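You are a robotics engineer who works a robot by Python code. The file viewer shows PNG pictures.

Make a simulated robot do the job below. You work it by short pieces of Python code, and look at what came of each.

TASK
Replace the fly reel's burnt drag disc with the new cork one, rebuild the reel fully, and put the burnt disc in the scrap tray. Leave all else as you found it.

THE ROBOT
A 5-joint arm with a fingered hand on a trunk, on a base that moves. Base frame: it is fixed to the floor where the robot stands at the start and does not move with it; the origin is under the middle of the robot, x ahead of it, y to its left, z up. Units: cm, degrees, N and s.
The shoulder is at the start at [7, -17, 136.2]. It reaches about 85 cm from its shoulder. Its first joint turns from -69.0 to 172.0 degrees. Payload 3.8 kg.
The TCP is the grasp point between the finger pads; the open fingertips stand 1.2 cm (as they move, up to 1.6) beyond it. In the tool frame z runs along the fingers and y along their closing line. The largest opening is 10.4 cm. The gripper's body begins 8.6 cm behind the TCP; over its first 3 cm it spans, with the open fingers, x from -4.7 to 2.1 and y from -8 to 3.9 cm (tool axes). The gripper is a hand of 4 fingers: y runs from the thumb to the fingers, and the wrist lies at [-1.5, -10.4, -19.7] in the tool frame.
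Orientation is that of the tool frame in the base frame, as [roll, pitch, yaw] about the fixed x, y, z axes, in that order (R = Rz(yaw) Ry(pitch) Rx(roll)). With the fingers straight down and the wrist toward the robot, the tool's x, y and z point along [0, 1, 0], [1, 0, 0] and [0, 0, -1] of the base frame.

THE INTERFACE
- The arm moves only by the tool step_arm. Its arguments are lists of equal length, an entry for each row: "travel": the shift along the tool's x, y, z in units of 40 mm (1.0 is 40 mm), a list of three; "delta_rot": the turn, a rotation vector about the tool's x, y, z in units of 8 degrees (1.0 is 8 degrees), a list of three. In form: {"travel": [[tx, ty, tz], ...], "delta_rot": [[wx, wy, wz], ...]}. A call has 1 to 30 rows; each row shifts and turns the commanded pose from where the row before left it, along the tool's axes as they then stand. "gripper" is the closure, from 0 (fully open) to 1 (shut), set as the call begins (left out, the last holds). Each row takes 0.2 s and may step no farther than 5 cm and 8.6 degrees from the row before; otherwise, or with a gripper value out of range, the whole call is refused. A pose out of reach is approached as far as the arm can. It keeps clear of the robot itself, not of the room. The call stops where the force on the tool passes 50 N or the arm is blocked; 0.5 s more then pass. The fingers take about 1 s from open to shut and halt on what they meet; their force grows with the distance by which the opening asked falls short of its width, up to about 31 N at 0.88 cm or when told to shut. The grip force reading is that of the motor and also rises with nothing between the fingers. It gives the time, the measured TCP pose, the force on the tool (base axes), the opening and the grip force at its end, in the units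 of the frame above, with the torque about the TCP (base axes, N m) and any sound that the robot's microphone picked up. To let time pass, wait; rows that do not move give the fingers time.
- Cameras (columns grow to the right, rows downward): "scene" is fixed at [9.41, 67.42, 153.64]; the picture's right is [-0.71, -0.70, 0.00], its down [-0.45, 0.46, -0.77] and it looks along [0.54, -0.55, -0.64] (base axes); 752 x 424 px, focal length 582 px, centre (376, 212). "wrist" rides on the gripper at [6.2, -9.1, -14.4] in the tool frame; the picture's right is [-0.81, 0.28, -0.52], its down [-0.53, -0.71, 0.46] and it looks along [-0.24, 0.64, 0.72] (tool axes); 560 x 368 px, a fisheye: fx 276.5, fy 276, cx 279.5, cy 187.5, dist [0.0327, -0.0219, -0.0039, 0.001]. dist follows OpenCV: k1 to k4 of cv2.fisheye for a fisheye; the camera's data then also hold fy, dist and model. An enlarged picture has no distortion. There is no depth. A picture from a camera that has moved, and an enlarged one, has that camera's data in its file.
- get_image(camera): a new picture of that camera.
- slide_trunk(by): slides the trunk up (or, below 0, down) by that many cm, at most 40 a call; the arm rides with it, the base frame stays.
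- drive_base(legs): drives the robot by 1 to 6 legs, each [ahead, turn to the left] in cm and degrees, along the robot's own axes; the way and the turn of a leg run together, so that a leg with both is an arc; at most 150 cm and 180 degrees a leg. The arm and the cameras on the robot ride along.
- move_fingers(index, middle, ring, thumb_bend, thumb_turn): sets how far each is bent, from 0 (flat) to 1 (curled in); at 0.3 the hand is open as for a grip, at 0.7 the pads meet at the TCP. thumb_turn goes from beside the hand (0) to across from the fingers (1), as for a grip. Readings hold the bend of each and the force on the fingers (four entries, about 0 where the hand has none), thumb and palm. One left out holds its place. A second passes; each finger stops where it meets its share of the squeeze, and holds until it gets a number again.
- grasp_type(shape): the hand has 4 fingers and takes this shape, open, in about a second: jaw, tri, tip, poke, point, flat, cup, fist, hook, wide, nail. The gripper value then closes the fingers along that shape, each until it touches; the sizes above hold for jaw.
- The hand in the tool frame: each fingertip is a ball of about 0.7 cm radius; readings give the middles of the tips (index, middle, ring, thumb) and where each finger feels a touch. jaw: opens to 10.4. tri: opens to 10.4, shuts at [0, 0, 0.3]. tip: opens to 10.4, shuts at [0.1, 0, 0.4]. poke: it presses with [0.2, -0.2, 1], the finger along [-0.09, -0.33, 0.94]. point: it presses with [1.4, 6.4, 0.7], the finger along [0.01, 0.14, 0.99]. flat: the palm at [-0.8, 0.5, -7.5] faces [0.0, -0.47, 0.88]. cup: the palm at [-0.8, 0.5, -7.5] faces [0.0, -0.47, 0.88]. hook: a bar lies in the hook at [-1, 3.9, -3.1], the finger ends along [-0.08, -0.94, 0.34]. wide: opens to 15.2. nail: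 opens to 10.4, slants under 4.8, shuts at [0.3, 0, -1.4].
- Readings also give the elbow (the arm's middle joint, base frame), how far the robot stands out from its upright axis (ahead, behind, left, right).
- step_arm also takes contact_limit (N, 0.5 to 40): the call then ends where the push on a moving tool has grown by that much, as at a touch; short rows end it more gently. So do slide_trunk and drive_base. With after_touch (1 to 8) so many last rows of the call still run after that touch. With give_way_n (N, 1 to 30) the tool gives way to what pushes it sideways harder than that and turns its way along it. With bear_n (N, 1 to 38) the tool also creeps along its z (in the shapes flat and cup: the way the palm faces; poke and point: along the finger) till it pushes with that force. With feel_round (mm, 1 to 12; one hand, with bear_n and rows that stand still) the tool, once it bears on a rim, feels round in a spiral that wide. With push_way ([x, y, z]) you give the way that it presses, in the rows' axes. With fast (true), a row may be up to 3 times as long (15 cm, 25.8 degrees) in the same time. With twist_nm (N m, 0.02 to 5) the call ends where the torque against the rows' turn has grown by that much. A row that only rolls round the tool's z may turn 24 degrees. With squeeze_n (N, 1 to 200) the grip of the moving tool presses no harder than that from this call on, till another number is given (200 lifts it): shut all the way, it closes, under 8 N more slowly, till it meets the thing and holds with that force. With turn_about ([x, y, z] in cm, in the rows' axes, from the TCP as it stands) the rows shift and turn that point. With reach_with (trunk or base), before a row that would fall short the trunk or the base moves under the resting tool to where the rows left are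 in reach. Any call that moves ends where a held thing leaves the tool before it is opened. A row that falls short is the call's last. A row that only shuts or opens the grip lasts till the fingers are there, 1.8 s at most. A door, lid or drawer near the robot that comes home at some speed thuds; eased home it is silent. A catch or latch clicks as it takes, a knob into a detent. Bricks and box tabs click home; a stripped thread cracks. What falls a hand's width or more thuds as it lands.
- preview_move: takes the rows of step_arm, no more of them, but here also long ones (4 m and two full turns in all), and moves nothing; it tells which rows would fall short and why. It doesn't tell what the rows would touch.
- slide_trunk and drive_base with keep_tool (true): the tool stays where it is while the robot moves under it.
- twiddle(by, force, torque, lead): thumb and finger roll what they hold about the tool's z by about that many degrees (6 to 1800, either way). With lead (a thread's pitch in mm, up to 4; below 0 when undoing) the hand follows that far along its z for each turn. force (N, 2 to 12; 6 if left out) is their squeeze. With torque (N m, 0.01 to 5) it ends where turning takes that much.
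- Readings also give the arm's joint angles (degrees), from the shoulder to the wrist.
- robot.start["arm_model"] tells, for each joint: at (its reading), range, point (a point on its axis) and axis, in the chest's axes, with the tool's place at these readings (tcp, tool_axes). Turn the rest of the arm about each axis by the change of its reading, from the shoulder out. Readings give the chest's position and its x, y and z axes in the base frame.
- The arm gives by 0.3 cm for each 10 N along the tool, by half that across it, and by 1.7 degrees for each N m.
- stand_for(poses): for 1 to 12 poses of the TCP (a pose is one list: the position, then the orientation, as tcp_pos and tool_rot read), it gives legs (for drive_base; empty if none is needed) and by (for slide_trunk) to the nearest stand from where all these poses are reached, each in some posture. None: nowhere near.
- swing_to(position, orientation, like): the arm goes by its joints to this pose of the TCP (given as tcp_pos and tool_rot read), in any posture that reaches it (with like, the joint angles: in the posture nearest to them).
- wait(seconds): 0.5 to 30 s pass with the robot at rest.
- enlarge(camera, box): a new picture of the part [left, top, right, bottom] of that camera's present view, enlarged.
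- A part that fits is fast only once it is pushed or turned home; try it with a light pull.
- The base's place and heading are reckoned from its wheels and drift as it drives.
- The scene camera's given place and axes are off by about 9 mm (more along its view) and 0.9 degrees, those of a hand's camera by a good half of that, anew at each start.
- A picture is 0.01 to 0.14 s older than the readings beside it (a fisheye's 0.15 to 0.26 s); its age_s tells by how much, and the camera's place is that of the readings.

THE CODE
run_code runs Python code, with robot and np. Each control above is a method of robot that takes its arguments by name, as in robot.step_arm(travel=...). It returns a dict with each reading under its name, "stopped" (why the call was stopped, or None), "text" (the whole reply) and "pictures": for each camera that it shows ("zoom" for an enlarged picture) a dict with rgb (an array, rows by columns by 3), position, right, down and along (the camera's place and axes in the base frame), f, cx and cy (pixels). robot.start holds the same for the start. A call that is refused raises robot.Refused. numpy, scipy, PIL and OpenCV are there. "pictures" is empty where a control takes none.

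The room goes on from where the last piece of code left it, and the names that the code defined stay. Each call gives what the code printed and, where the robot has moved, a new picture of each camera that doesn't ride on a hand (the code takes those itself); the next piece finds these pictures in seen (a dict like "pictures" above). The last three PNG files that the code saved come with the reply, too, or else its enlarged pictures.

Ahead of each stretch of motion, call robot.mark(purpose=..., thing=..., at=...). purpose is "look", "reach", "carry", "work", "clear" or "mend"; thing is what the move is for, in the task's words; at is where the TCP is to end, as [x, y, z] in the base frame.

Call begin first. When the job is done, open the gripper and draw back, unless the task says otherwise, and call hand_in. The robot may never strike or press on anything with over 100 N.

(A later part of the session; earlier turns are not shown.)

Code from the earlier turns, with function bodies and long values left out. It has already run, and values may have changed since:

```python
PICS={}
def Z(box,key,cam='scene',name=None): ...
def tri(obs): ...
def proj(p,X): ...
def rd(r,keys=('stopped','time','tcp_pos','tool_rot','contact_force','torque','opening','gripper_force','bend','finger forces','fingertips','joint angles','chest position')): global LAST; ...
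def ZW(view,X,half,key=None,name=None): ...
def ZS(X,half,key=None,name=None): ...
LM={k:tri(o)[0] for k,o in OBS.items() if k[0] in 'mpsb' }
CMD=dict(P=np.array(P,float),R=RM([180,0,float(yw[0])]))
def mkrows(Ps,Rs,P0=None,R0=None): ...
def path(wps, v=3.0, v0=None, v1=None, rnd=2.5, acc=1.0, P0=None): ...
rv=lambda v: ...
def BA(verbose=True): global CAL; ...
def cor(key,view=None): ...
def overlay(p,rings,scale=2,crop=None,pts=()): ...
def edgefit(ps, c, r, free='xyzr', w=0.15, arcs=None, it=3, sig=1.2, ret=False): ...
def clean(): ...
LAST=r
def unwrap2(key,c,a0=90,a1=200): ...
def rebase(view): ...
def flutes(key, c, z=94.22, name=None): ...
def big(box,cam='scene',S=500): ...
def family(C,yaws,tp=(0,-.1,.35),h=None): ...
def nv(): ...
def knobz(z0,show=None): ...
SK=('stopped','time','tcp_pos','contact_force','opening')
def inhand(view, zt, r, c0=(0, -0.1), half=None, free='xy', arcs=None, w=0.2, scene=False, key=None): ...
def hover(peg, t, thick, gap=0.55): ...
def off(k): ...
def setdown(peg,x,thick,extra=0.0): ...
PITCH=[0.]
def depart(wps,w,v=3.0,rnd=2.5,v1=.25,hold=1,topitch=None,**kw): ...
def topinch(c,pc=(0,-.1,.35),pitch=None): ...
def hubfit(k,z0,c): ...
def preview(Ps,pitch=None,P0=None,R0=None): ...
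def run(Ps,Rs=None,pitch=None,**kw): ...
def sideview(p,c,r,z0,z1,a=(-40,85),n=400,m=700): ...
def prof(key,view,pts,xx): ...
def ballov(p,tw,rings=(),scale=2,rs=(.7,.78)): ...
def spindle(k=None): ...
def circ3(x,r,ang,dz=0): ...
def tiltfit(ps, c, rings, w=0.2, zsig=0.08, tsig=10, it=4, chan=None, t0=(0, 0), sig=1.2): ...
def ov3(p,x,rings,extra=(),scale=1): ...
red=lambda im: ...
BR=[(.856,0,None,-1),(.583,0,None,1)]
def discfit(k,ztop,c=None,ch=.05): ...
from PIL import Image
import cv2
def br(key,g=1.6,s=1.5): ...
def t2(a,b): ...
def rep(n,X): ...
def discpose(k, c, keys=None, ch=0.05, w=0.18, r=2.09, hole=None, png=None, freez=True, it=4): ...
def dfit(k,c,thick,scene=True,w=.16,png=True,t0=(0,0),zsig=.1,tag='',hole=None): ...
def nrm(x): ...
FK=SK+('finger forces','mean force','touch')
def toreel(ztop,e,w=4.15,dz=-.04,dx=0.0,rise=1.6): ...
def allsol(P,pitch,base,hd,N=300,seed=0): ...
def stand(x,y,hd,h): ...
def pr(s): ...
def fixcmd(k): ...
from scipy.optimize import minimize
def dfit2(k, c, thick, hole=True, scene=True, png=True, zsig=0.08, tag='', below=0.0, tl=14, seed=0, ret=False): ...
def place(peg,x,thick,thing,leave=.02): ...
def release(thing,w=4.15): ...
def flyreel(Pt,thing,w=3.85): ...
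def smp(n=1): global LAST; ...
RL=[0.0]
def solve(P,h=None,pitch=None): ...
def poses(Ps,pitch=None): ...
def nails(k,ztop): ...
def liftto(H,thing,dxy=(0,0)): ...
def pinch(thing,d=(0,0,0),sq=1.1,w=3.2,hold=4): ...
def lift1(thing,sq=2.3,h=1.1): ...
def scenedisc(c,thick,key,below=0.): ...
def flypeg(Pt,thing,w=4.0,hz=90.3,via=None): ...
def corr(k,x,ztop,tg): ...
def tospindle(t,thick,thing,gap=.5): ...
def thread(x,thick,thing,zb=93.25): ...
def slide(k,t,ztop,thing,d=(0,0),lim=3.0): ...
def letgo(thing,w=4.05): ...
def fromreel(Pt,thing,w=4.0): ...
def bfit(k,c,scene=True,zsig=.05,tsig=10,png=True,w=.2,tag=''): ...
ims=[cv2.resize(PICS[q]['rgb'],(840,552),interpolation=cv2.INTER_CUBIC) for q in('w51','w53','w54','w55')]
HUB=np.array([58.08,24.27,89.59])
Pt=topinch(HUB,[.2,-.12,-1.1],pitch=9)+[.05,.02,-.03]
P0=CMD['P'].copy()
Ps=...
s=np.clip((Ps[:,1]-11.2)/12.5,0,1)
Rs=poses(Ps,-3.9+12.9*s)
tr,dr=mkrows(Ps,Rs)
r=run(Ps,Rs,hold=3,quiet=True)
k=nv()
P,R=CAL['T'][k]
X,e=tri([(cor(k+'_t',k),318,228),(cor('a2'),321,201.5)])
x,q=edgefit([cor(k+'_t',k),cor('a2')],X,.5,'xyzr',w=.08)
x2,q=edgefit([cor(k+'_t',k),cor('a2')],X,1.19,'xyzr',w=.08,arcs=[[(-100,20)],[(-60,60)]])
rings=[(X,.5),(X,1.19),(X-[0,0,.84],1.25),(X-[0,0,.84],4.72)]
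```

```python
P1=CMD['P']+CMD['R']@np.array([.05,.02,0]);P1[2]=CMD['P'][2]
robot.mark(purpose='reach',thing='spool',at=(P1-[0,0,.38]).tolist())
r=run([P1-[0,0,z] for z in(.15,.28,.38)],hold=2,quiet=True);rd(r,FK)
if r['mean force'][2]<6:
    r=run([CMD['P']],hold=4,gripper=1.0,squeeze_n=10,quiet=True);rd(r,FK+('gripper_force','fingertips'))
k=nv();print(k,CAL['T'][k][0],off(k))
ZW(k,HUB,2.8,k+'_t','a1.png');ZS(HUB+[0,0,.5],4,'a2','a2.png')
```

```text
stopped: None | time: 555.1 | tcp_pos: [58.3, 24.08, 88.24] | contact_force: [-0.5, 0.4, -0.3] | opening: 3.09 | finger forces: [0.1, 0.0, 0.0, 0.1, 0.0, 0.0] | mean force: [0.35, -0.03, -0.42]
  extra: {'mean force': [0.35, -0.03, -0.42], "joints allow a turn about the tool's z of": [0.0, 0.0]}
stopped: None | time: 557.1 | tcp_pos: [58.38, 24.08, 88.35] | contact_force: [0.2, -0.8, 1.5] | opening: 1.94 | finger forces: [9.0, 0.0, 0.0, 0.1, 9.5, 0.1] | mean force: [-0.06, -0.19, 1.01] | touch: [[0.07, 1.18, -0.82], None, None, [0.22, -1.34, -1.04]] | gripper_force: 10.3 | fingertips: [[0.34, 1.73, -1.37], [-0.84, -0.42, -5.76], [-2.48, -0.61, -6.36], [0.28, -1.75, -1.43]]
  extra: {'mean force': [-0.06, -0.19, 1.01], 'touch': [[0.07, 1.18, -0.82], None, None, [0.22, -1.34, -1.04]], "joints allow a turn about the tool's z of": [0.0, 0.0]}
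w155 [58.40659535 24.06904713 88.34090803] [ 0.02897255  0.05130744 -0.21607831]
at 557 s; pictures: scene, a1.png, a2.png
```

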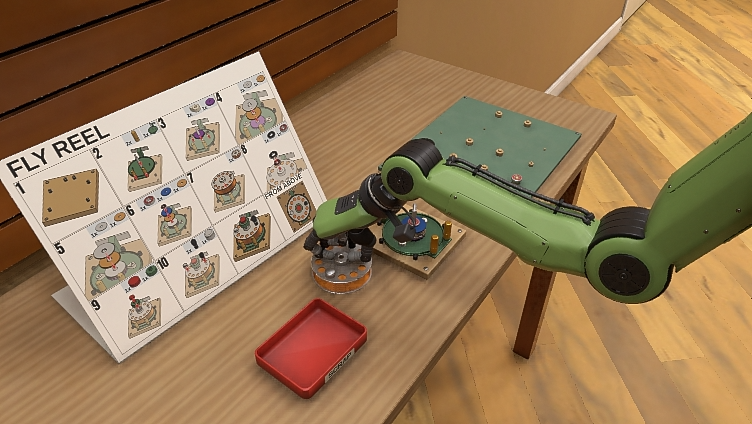

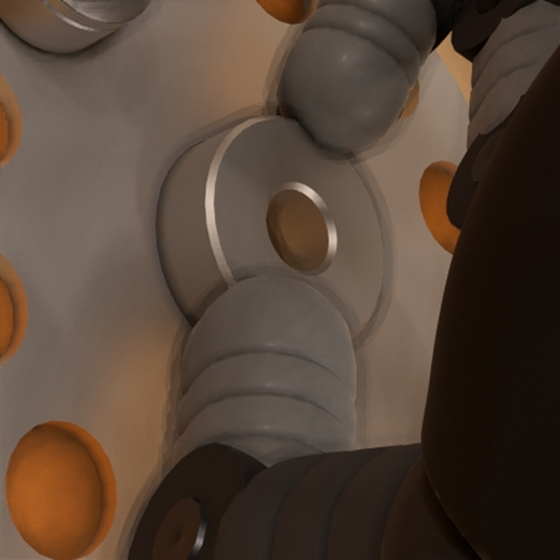

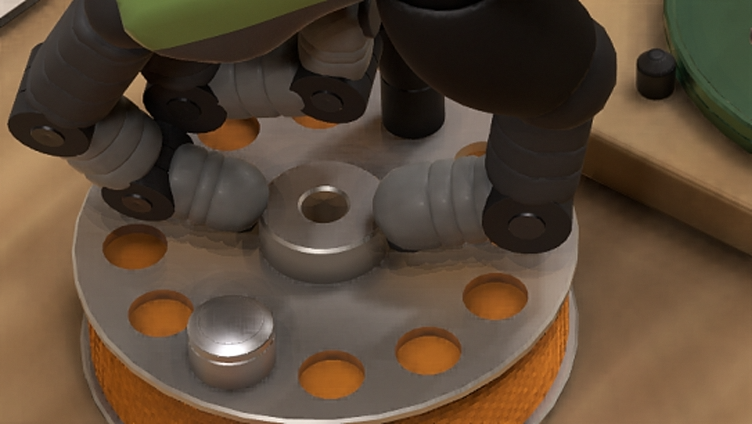

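```python
P0=CMD['P'].copy();robot.mark(purpose='carry',thing='spool',at=(P0+[0,0,1.3]).tolist())
r=run([P0+[0,0,d] for d in(.2,.5,.9,1.3)],hold=4,quiet=True);rd(r,FK)
k=nv();print(k,CAL['T'][k][0],off(k))
def spoolfit(k,t0,png=True,zsig=.12,keyw=None,keys=None):
    P,R=CAL['T'][k];c=P+R@np.array(t0)
    ZW(k,c-[0,0,1.2],6,k+'_sp6');ZW(k,c,2.2,k+'_sp2');ZS(c-[0,0,1.6],5.6,'s'+k+'sp6');ZS(c,2.0,'s'+k+'sp2')
    big=[cor(k+'_sp6',k),cor('s'+k+'sp6')];small=[cor(k+'_sp2',k),cor('s'+k+'sp2')]
    items=[]
    def mk(p,spec):
        im=cv2.GaussianBlur(np.log(p['rgb'].astype(np.float32)+12),(0,0),1.2);b=np.arctan2(*(p['position']-c)[1::-1]);A=[];Rr=[];D=[]
        for r_,dz,a0,a1,st in spec:
            a=b+np.radians(np.arange(a0,a1,st));A.append(a);Rr.append(np.full(len(a),r_));D.append(np.full(len(a),dz))
        items.append((p,im,*map(np.concatenate,(A,Rr,D))))
    for p in big: mk(p,[(4.74,-.86,90,270,3),(4.75,-.95,-80,80,3),(4.74,SPB,-75,75,3)])
    for p in small: mk(p,[(.455,-.03,0,360,6),(1.25,-.84,-70,70,4)])
    def pts(x,A,Rr,D): return x[:3]+np.c_[Rr*np.cos(A),Rr*np.sin(A),D]@rv([x[3],x[4],0]).T
    def score(x,d):
        s=0
        for p,im,A,Rr,D in items:
            v=[]
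            for sg in(-1,1):
                uv=proj(p,pts(x,A,Rr+sg*d,D)).astype(np.float32);v.append(cv2.remap(im,uv[None,:,0],uv[None,:,1],cv2.INTER_LINEAR,borderMode=cv2.BORDER_REPLICATE)[0])
            s+=np.mean(np.tanh(np.linalg.norm(v[0]-v[1],axis=1)/.45))
        return s/len(items)-.003*((x[2]-c[2])/zsig)**2
    rng=np.random.default_rng(0);sc=np.array([.1,.1,.08,1.5,1.5]);X0=np.r_[c,0,0]+rng.uniform(-1,1,(900,5))*[.2,.2,zsig*1.3,5,5]
    S=np.array([score(x,.1) for x in X0]);res=[]
    for x in X0[np.argsort(-S)[:6]]:
        for d in(.08,.04):
            o=minimize(lambda y:-score(y*sc,d),x/sc,method='Nelder-Mead',options=dict(xatol=.02,fatol=1e-4,initial_simplex=x/sc+np.vstack([np.zeros(5),np.eye(5)*.5])));x=o.x*sc
        res.append((o.fun,x))
    res.sort(key=lambda a:a[0]);x=res[0][1];t=R.T@(x[:3]-P)
    print('  hub top',x[:3].round(3),'tilt',x[3:].round(1),'score',[round(float(-a[0]),2) for a in res[:4]],'tool',t.round(2),'bottom centre',(x[:3]+nrm(x)*SPB).round(2))
    if png:
        o=[]
        for p,im,A,Rr,D in items:
            i=p['rgb'].copy();s=480/i.shape[0];i=cv2.resize(i,None,fx=s,fy=s,interpolation=cv2.INTER_CUBIC)
            for u,v in proj(p,pts(x,A,Rr,D))[::2]: cv2.circle(i,(int((u+.5)*s*8-4),int((v+.5)*s*8-4)),8,(0,255,255),-1,16,3)
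            o.append(i)
        a=np.hstack(o[:2]);b=np.hstack(o[2:]);w=min(a.shape[1],b.shape[1]);Image.fromarray(np.vstack([a[:,:w],b[:,:w]])).save('df.png')
    return x,t
SPB=-3.22
x,t=spoolfit(k,[.2,-.08,-1.1])
```

```text
stopped: None | time: 558.8 | tcp_pos: [58.42, 24.02, 89.4] | contact_force: [0.5, -0.1, -0.9] | opening: 1.82 | finger forces: [8.3, 0.1, 0.1, 0.0, 8.4, 0.0] | mean force: [0.2, 0.03, -0.76] | touch: [[-0.06, 1.1, -0.82], None, None, [0.01, -1.39, -0.7]]
  extra: {'mean force': [0.2, 0.03, -0.76], 'touch': [[-0.06, 1.1, -0.82], None, None, [0.01, -1.39, -0.7]], "joints allow a turn about the tool's z of": [0.0, 0.0]}
w156 [58.46773326 24.02434168 89.44028147] [-0.03216535  0.09601289 -0.01545175]
  hub top [58.027 24.236 90.416] tilt [-3.4 -7.1] score [0.69, 0.69, 0.69, 0.69] tool [ 0.28 -0.22 -1.03] bottom centre [58.42 24.04 87.23]
at 559 s; pictures: scene, df.png
```

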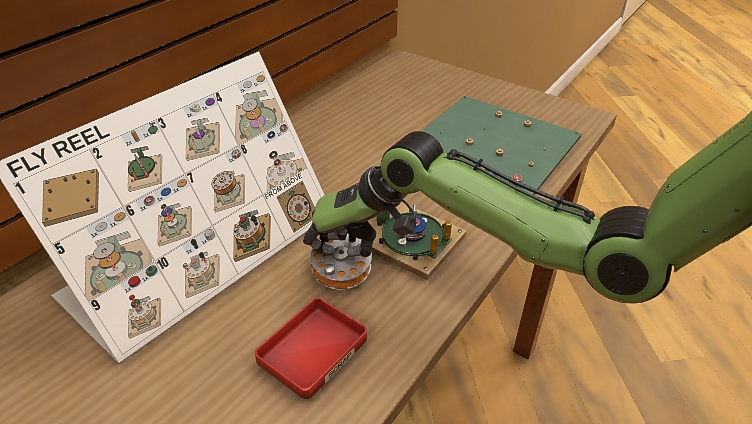

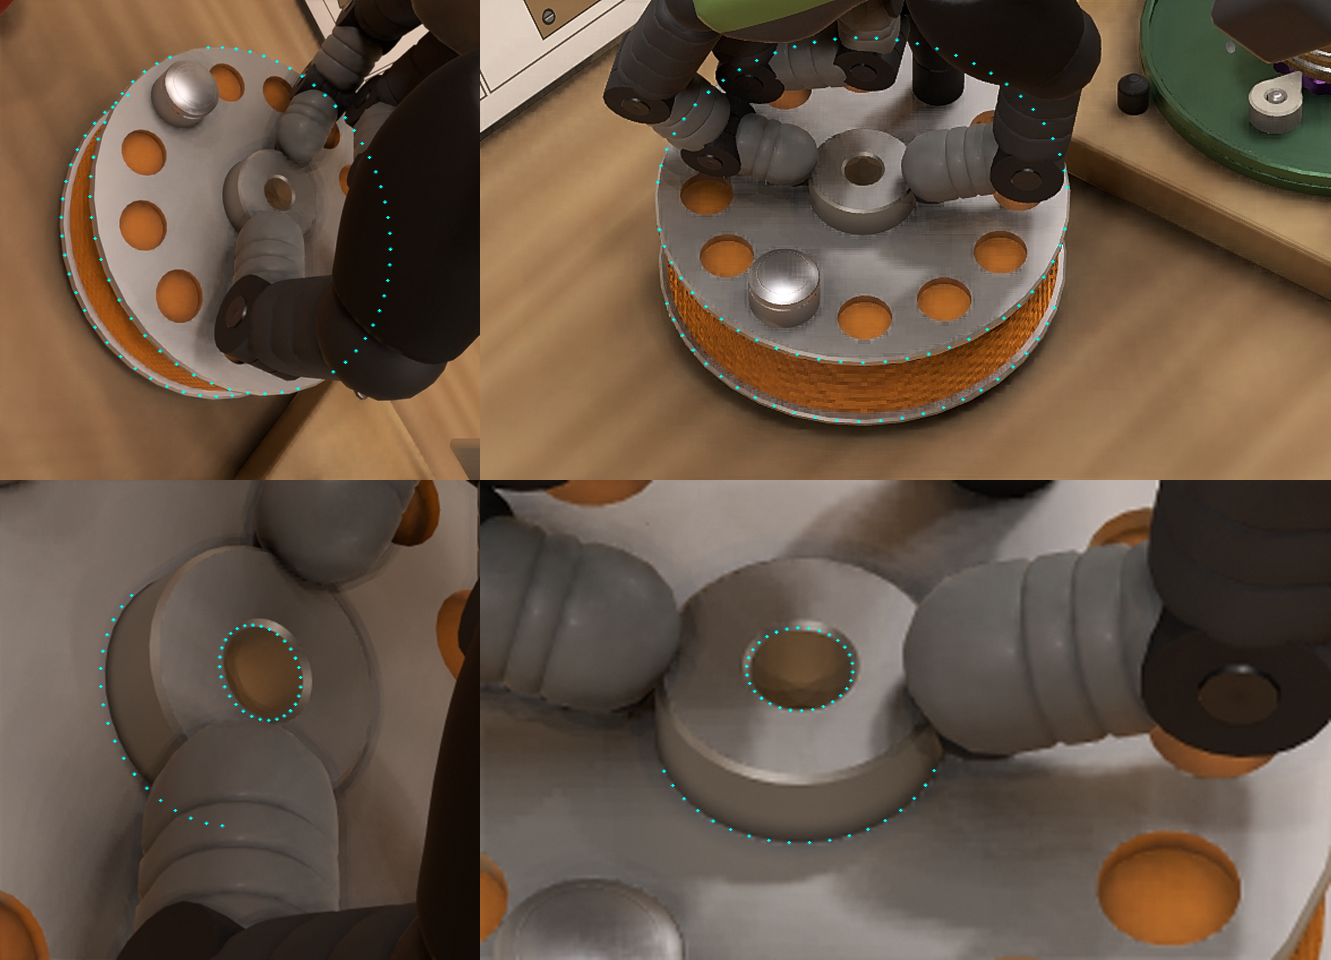

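```python
def poses2(Ps,pit,rol):
    out=[];old=RL[0]
    for P_,p_,r_ in zip(Ps,np.broadcast_to(pit,(len(Ps),)),np.broadcast_to(rol,(len(Ps),))):
        RL[0]=float(r_);out.append(poses([P_],float(p_))[0])
    RL[0]=old;return out
def levelfor(k,x):
    dn=-CAL['T'][k][1].T@nrm(x);return float(np.degrees(np.arcsin(dn[0]))),float(np.degrees(np.arctan2(dn[1],dn[2])))
pl,rl=levelfor(k,x);print(pl,rl)
SPD=np.array([54.835,10.93]);SP=np.array([54.835,10.915])
PITCH[0],RL[0]=pl,rl
H=topinch([*SPD,94.18+.5+3.25],t)+[.03,.03,-.03];print(H,solve([H])[1])
P0=CMD['P'].copy();robot.mark(purpose='carry',thing='spool',at=H.tolist())
Ps=path([np.r_[P0[:2],93.5],[57.6,20.8,97.6],np.r_[H[:2],97.9],H],v=1.8,v0=.5,v1=.2,rnd=[2,2.5,.7],acc=.4)
s=np.clip(np.arange(1,len(Ps)+1)/(len(Ps)*.7),0,1);Rs=poses2(Ps,9+(pl-9)*s,rl*s)
tr,dr=mkrows(Ps,Rs);print(len(Ps),np.linalg.norm(dr,axis=1).max()*8)
r=run(Ps,Rs,hold=4,quiet=True);rd(r,FK)
k=nv();print(k,CAL['T'][k][0],off(k))
x,t=spoolfit(k,t)
```

```text
1.9945790887583286 3.289302264126902
[55.05313798 10.6638874  96.86697881] [95.83193748]
15 4.315911869401935
stopped: None | time: 562.7 | tcp_pos: [55.14, 10.62, 96.92] | contact_force: [-0.6, -0.4, -0.9] | opening: 1.72 | finger forces: [7.9, 0.0, 0.0, 0.0, 7.9, 0.1] | mean force: [-0.16, -0.22, -1.4] | touch: [[-0.19, 1.11, -0.77], None, None, [-0.07, -1.39, -0.59]]
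  extra: {'mean force': [-0.16, -0.22, -1.4], 'touch': [[-0.19, 1.11, -0.77], None, None, [-0.07, -1.39, -0.59]], "joints allow a turn about the tool's z of": [0.0, 0.0]}
w157 [55.03014745 10.61165015 96.85960448] [0.02299053 0.05223724 0.00737433]
  hub top [54.86  10.905 97.825] tilt [-6.9  0.7] score [0.7, 0.7, 0.7, 0.66] tool [ 0.28 -0.19 -0.97] bottom centre [54.82 10.52 94.63]
at 563 s; pictures: scene, df.png
```

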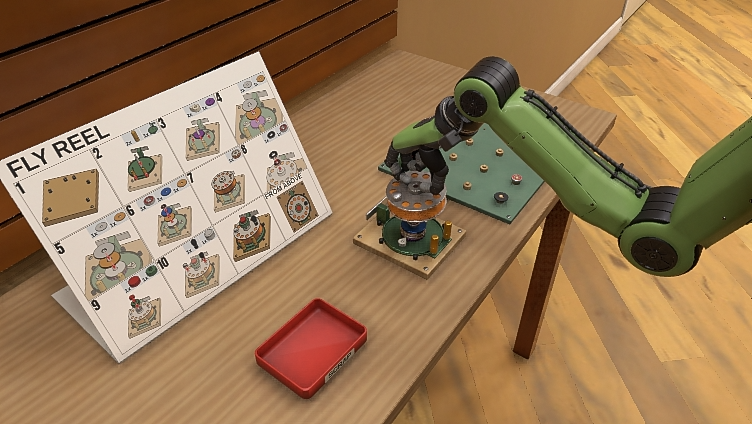

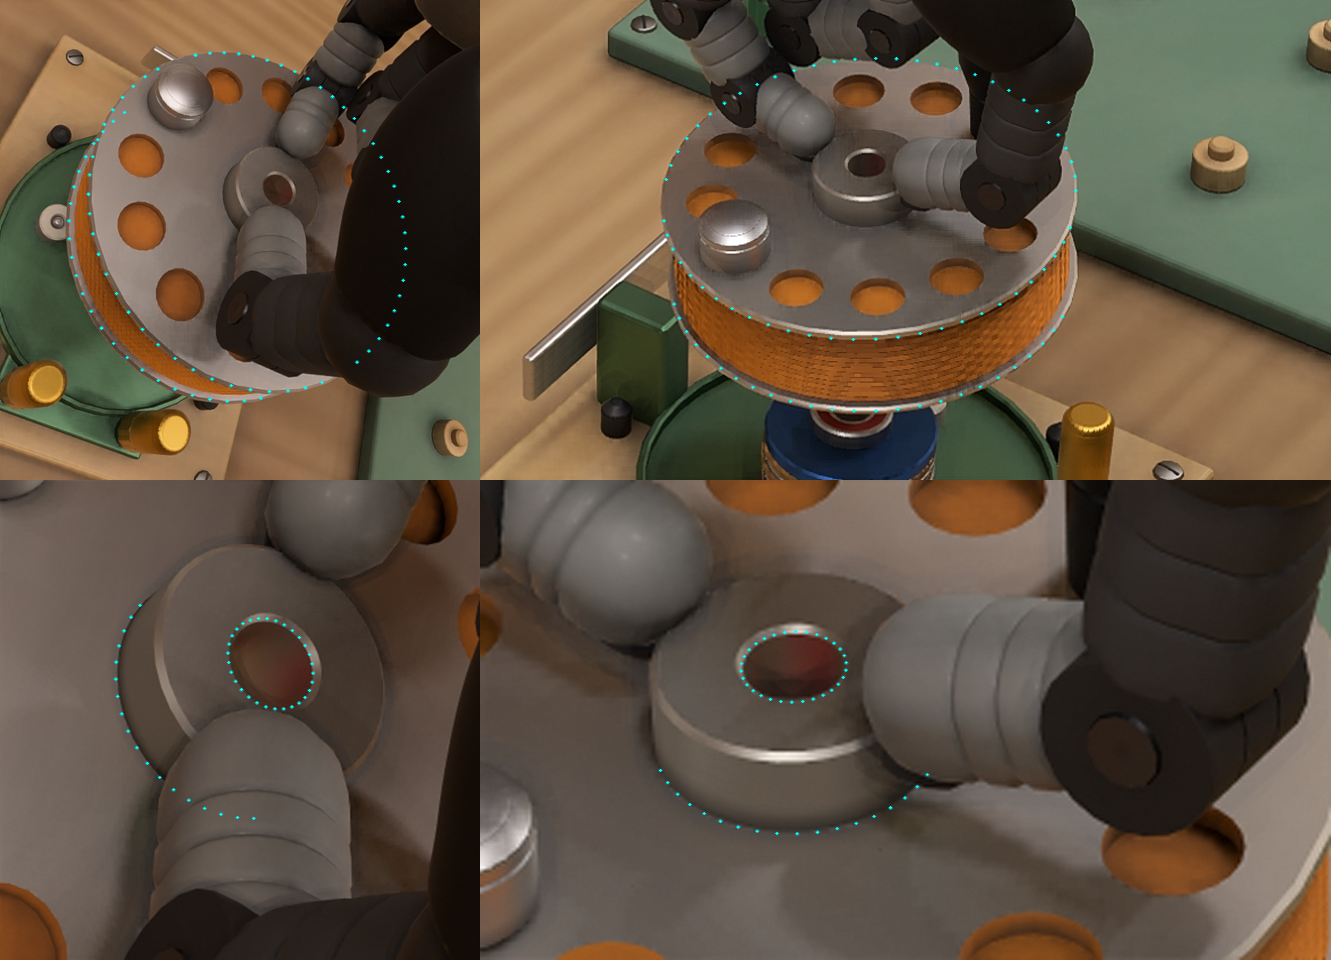

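```python
BORE=1.72
ent=x[:3]-nrm(x)*BORE;d=np.r_[SPD-ent[:2],0];P1=CMD['P']+d;h=x[2]-95.05;print(ent,d)
robot.mark(purpose='carry',thing='spool',at=(P1-[0,0,h]).tolist())
r=run([P1-d*.5-[0,0,.15]]+[P1-[0,0,z] for z in(.5,1.0,1.45,1.75,2.0,2.3,2.6,h)],hold=3,quiet=True,contact_limit=1.6);rd(r,FK)
k=nv();print(k,CAL['T'][k][0],off(k))
x,t=spoolfit(k,t);print('mouth',x[:3]-nrm(x)*BORE)
```

```text
[54.8400855  10.69881356 96.11743106] [-0.0050855   0.23118644  0.        ]
stopped: None | time: 565.3 | tcp_pos: [54.84, 10.85, 93.94] | contact_force: [-0.7, 0.3, -0.9] | opening: 1.7 | finger forces: [8.8, 0.0, 0.0, 0.0, 8.9, 0.0] | mean force: [-0.2, -0.33, -1.0] | touch: [[-0.07, 1.17, -0.68], None, None, [-0.16, -1.24, -0.69]]
  extra: {'mean force': [-0.2, -0.33, -1.0], 'touch': [[-0.07, 1.17, -0.68], None, None, [-0.16, -1.24, -0.69]], "joints allow a turn about the tool's z of": [0.0, 0.0]}
w158 [54.97505805 10.85351653 94.07657127] [0.07299443 0.04155731 0.01544757]
  hub top [54.812 11.109 95.049] tilt [-7.1  2.1] score [0.73, 0.73, 0.73, 0.68] tool [ 0.24 -0.19 -0.97] bottom centre [54.7  10.71 91.86]
mouth [54.75058414 10.89567814 93.34327946]
at 565 s; pictures: scene, df.png
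```

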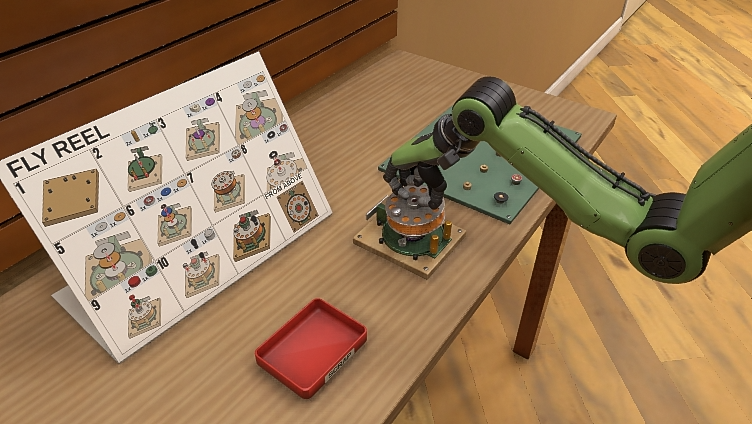

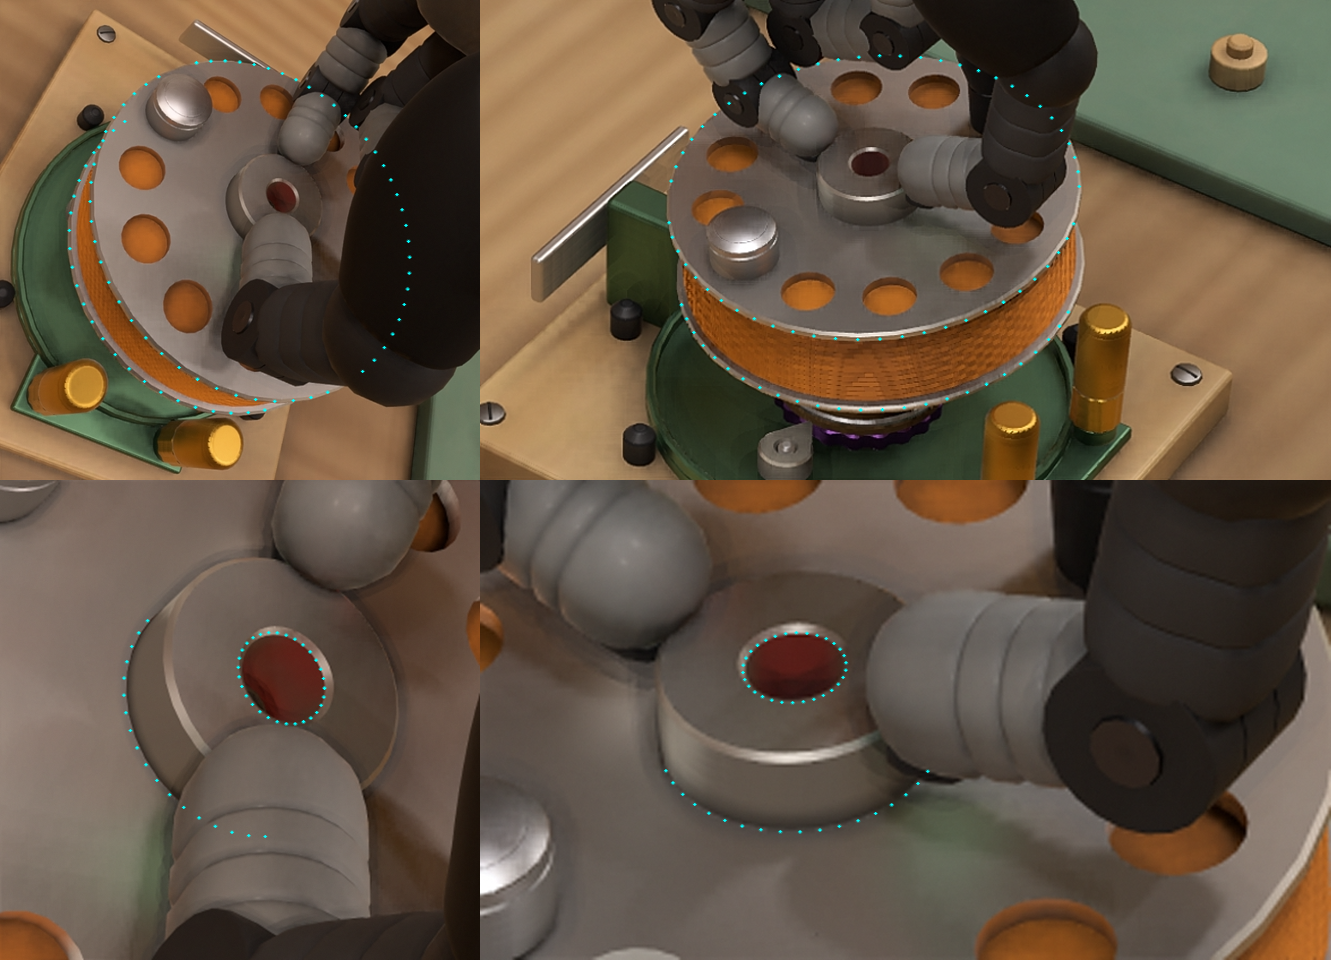

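```python
hub0=CMD['P']+CMD['R']@t
zs=np.array([.12,.28,.42,.55,.7,.88,1.1,1.4,1.8,2.2,2.5,2.7,2.83])
s1=np.clip(zs/.3,0,1);s2=np.clip((zs-.55)/.65,0,1)
Hs=hub0+np.c_[.02*s1,.03*s1-.205*s2,-zs]
Rs=poses2(Hs-CMD['R']@t,PITCH[0],RL[0]-2.0*s1);Ps=np.array([h_-R_@t for h_,R_ in zip(Hs,Rs)]);RL[0]-=2.0
robot.mark(purpose='carry',thing='spool',at=Ps[-1].tolist())
r=run(Ps,Rs,hold=3,quiet=True,contact_limit=3.0);rd(r,FK)
k=nv();print(k,CAL['T'][k][0],off(k))
x,t=spoolfit(k,t);print('mouth',x[:3]-nrm(x)*BORE)
```

```text
stopped: None | time: 568.7 | tcp_pos: [55.11, 10.72, 91.34] | contact_force: [-0.4, -0.6, -0.8] | opening: 1.81 | finger forces: [9.7, 0.0, 0.1, 0.0, 9.7, 0.0] | mean force: [-0.1, -0.48, -0.67] | touch: [[-0.12, 1.05, -0.75], None, None, [-0.05, -1.23, -0.71]]
  extra: {'mean force': [-0.1, -0.48, -0.67], 'touch': [[-0.12, 1.05, -0.75], None, None, [-0.05, -1.23, -0.71]], "joints allow a turn about the tool's z of": [0.0, 0.0]}
w159 [55.04645531 10.67217585 91.31345303] [ 0.05673463  0.05302482 -0.04625058]
  hub top [54.868 10.983 92.366] tilt [-2.9 -0.6] score [0.69, 0.69, 0.69, 0.69] tool [ 0.29 -0.16 -1.06] bottom centre [54.9  10.82 89.15]
mouth [54.88606689 10.8956573  90.64876041]
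at 569 s; pictures: scene, df.png
```

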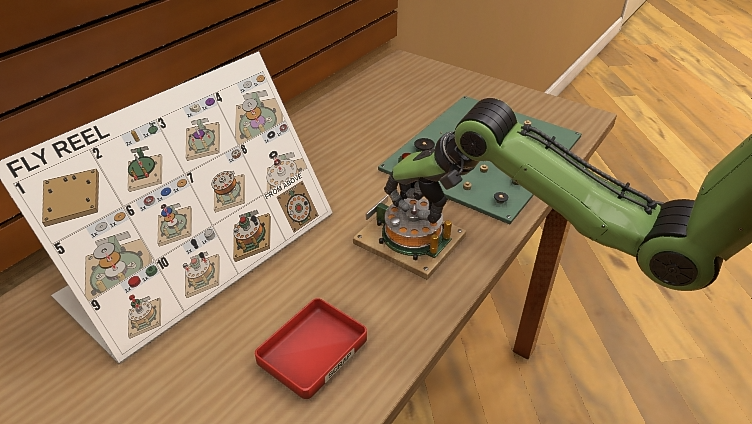

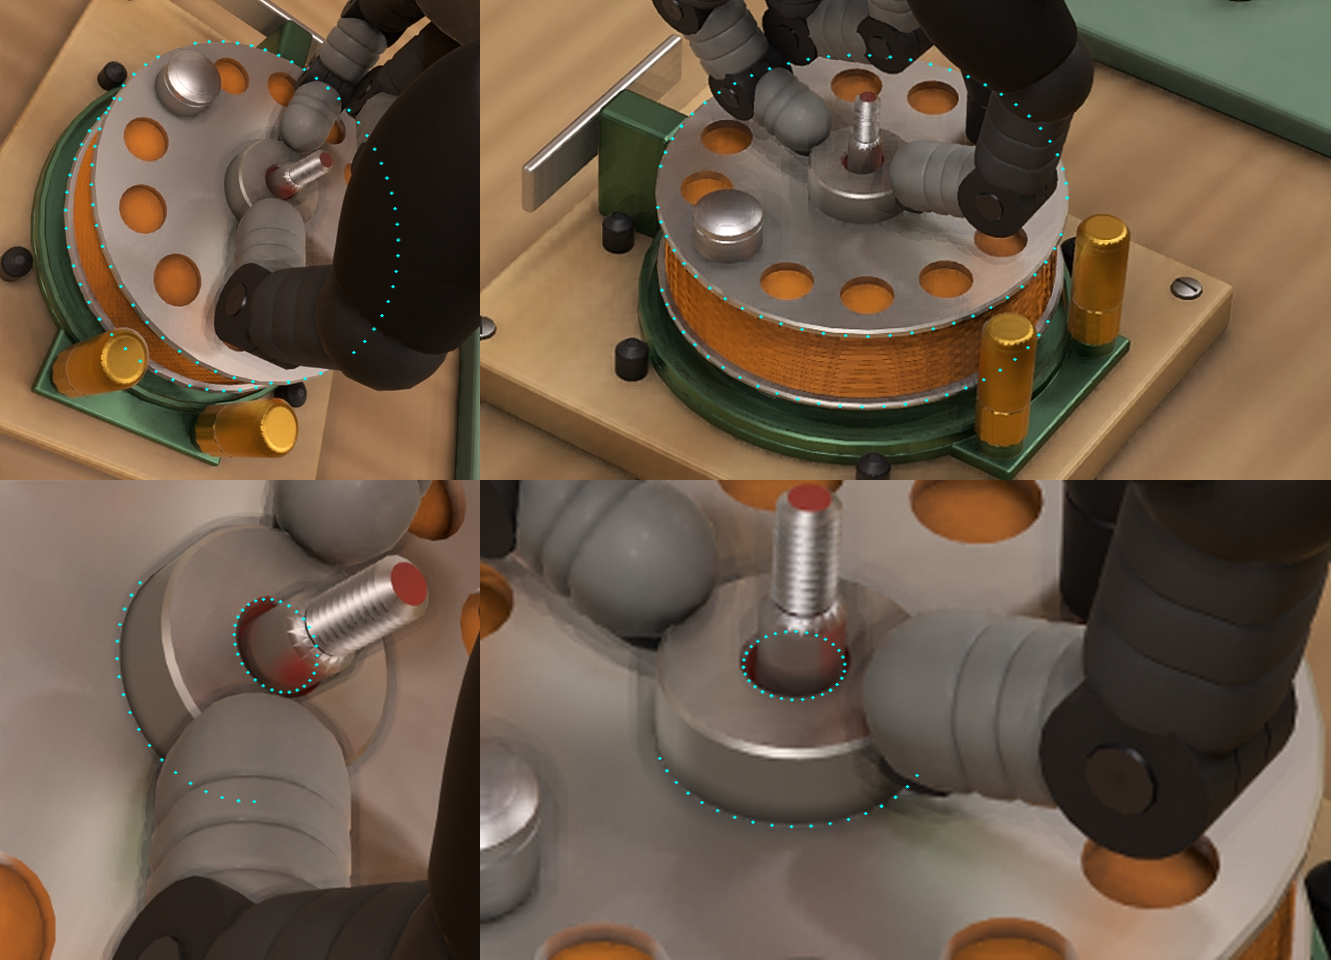

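```python
P0=CMD['P'].copy()
r=run([P0-[0,.02,.07],P0-[0,.03,.13]],hold=2,quiet=True);rd(r,FK)
r=letgo('spool',2.9)
k=nv();print(k,CAL['T'][k][0],off(k))
P,R=CAL['T'][k]
x,t=spoolfit(k,R.T@(np.r_[SPD,92.22]-P));print(spindle(k))
print(hubfit(k,92.2,SPD) if ZW(k,[*SPD,92.2],2.6,k+'_t') else None)
print([q for q in PICS if q.startswith(('w48_t','sw48','w49_t','sw49'))])
```

```text
stopped: None | time: 569.6 | tcp_pos: [55.1, 10.76, 91.17] | contact_force: [0.8, -0.7, -0.5] | opening: 1.81 | finger forces: [9.5, 0.0, 0.0, 0.0, 9.5, 0.0] | mean force: [-0.06, 0.02, -0.04] | touch: [[-0.15, 1.14, -0.87], None, None, [-0.04, -1.33, -0.69]]
  extra: {'mean force': [-0.06, 0.02, -0.04], 'touch': [[-0.15, 1.14, -0.87], None, None, [-0.04, -1.33, -0.69]], "joints allow a turn about the tool's z of": [0.0, 0.0]}
stopped: None | time: 571.2 | tcp_pos: [55.1, 10.73, 91.18] | contact_force: [0.6, -0.5, 0.2] | opening: 2.82 | finger forces: [0.0, 0.1, 0.1, 0.1, 0.0, 0.0] | mean force: [0.1, -0.04, -0.02]
  extra: {'mean force': [0.1, -0.04, -0.02], "joints allow a turn about the tool's z of": [0.0, 0.0]}
w160 [55.05866312 10.6541851  91.20872835] [ 0.04452682  0.04101557 -0.07152589]
  hub top [54.849 10.976 92.203] tilt [ 0.  -0.3] score [0.67, 0.67, 0.67, 0.67] tool [ 0.31 -0.19 -1.  ] bottom centre [54.87 10.98 88.98]
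spindle scene [54.917 10.842] (80, 0.71)
spindle wrist [54.901 10.86 ] (87, 0.87)
[54.909 10.851]
(array([54.838, 11.003, 92.15 ,  1.184]), (79, 0.92), array([ 0.34 , -0.197, -0.95 ]))
['w48_t', 'w49_t', 'sw49']
at 571 s; pictures: scene, df.png
```

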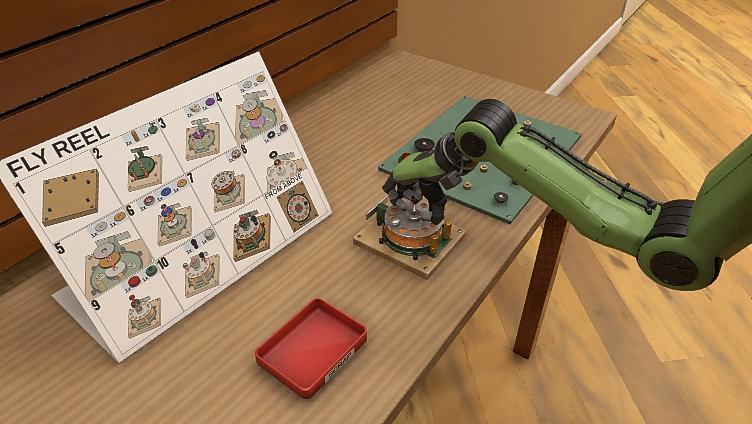

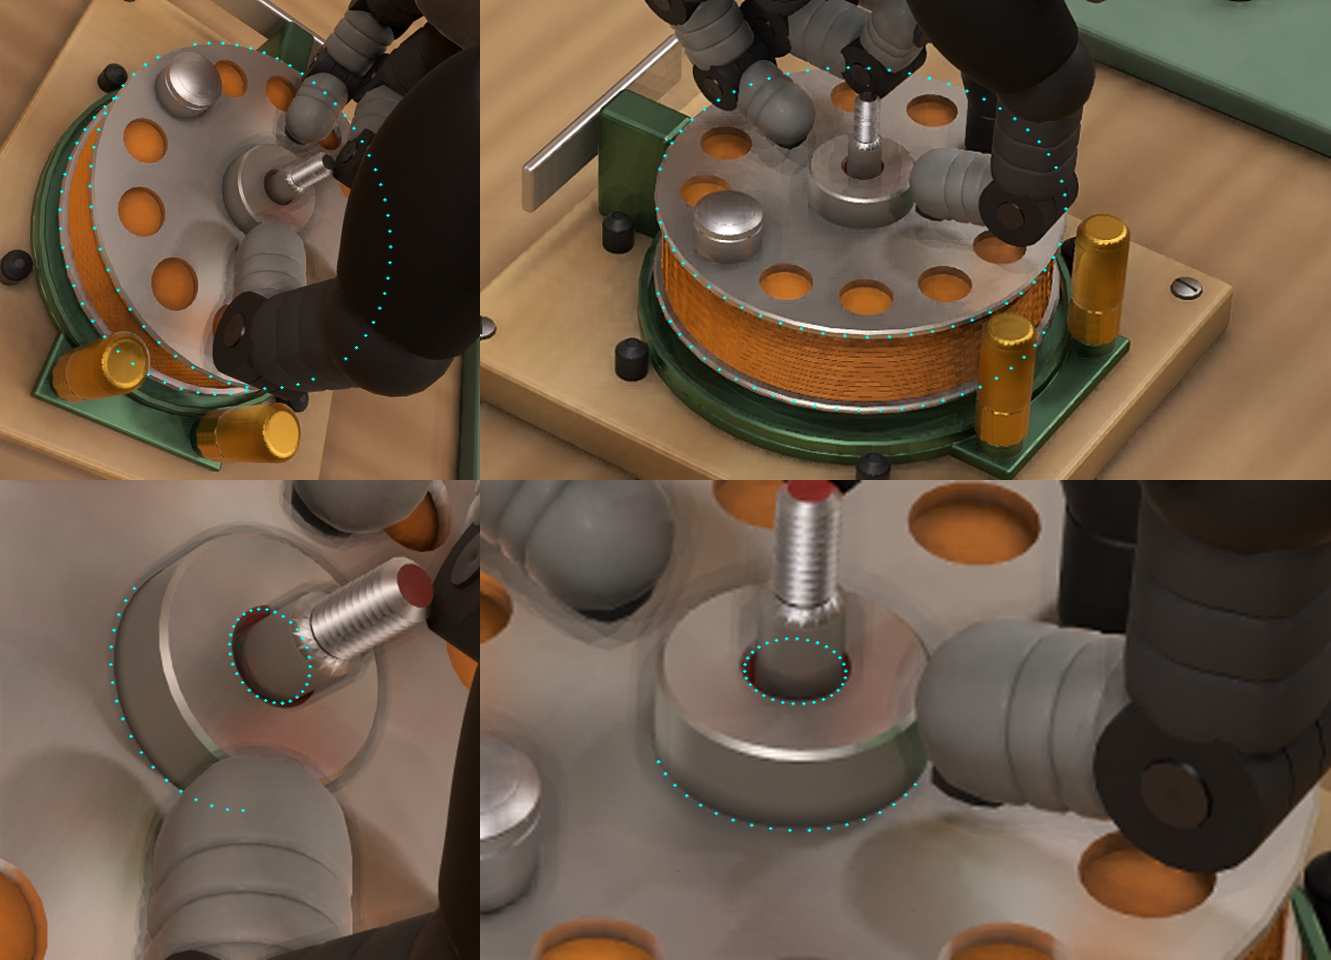

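```python
k=nv();print(k,CAL['T'][k])
s=robot.get_image(camera='scene')['pictures']['scene']
Image.fromarray(cv2.resize(s['rgb'],None,fx=2,fy=2,interpolation=cv2.INTER_CUBIC)).save('sc.png')
ZS([54.85,10.9,92],7,'s'+k+'big','a.png')
Image.fromarray(cv2.resize(PICS[k]['rgb'],None,fx=2,fy=2,interpolation=cv2.INTER_CUBIC)).save('w.png')
print(LAST.get('text'))
```

```text
w161 (array([55.05890519, 10.65466374, 91.20819566]), array([[-0.12007755,  0.99262933, -0.01638305],
       [ 0.9921756 ,  0.11942165, -0.03641501],
       [-0.03419011, -0.02062748, -0.99920245]]))
time: 571.2
tcp_pos: [55.1, 10.73, 91.18]
tool_rot: [-179.0, 2.1, 96.8]
contact_force: [0.6, -0.5, 0.2]
mean force: [0.1, -0.04, -0.02]
torque: [0.0, -0.03, -0.01]
opening: 2.82
gripper_force: 0.2
shape: nail
bend: [0.7, 0.93, 0.95, 0.5, 1.0]
finger forces: [0.0, 0.1, 0.1, 0.1, 0.0, 0.0]
fingertips: [[0.19, 2.12, -1.34], [-0.81, -0.36, -4.7], [-2.47, -0.69, -5.63], [0.19, -2.36, -1.53]]
joint angles: [12.5, 5.1, 0.0, 98.6, 0.0, -75.4, 5.0]
elbow: [18.14, 2.64, 103.82]
joints allow a turn about the tool's z of: [0.0, 0.0]
trunk travel left (down, up): [-81.4, 12.6]
robot x, y, heading: [-2.85, 18.72, 11.9]
stands out: [61.3, 27.2, 30.9, 30.9]
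chest position: [-2.69, 18.72, 136.17]
chest axes: [[0.978, 0.2087, 0.0], [-0.2087, 0.978, 0.0002], [0.0001, -0.0001, 1.0]]
at 571 s; pictures: sc.png, a.png, w.png
```

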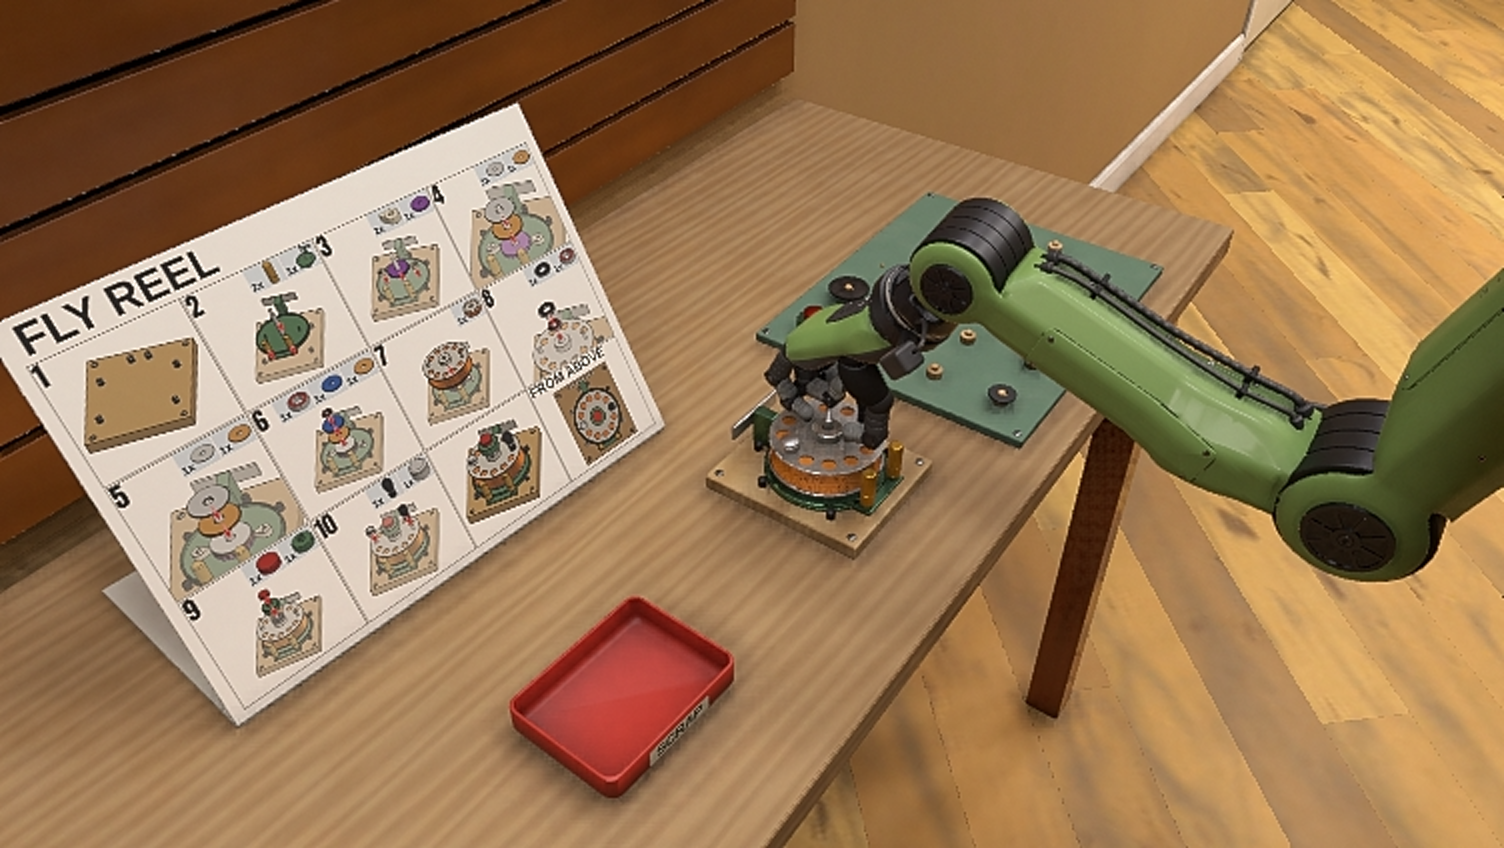

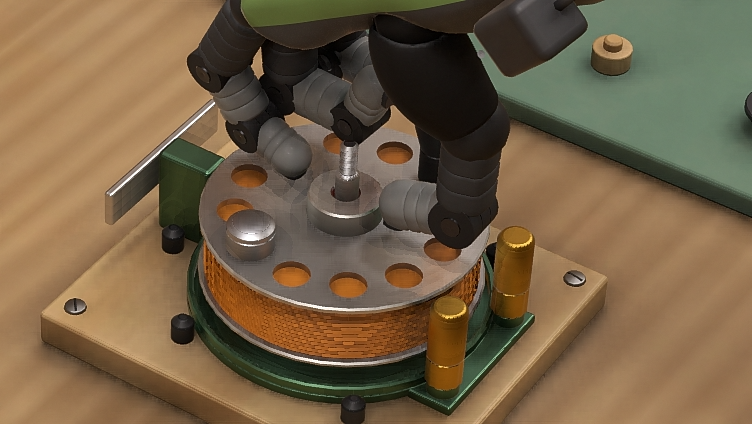

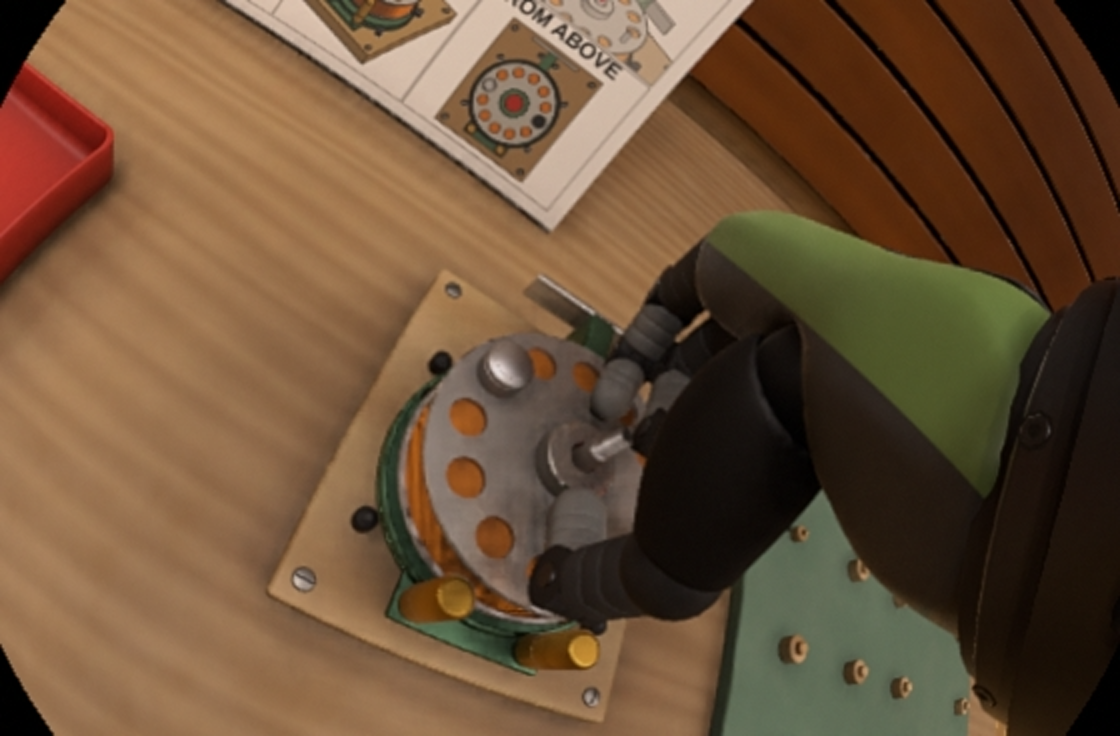

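```python
a=Z([255,125,335,240],'c8','scene','c8.png')
b=Z([115,230,280,345],'c9','scene','c9.png')
ZS([*LM['p3'][:2],88.2],9,'sp3','p3.png')
print(BR,FK,SK)
```

```text
[(0.856, 0, None, -1), (0.583, 0, None, 1)] ('stopped', 'time', 'tcp_pos', 'contact_force', 'opening', 'finger forces', 'mean force', 'touch') ('stopped', 'time', 'tcp_pos', 'contact_force', 'opening')
at 571 s; pictures: c8.png, c9.png, p3.png
```

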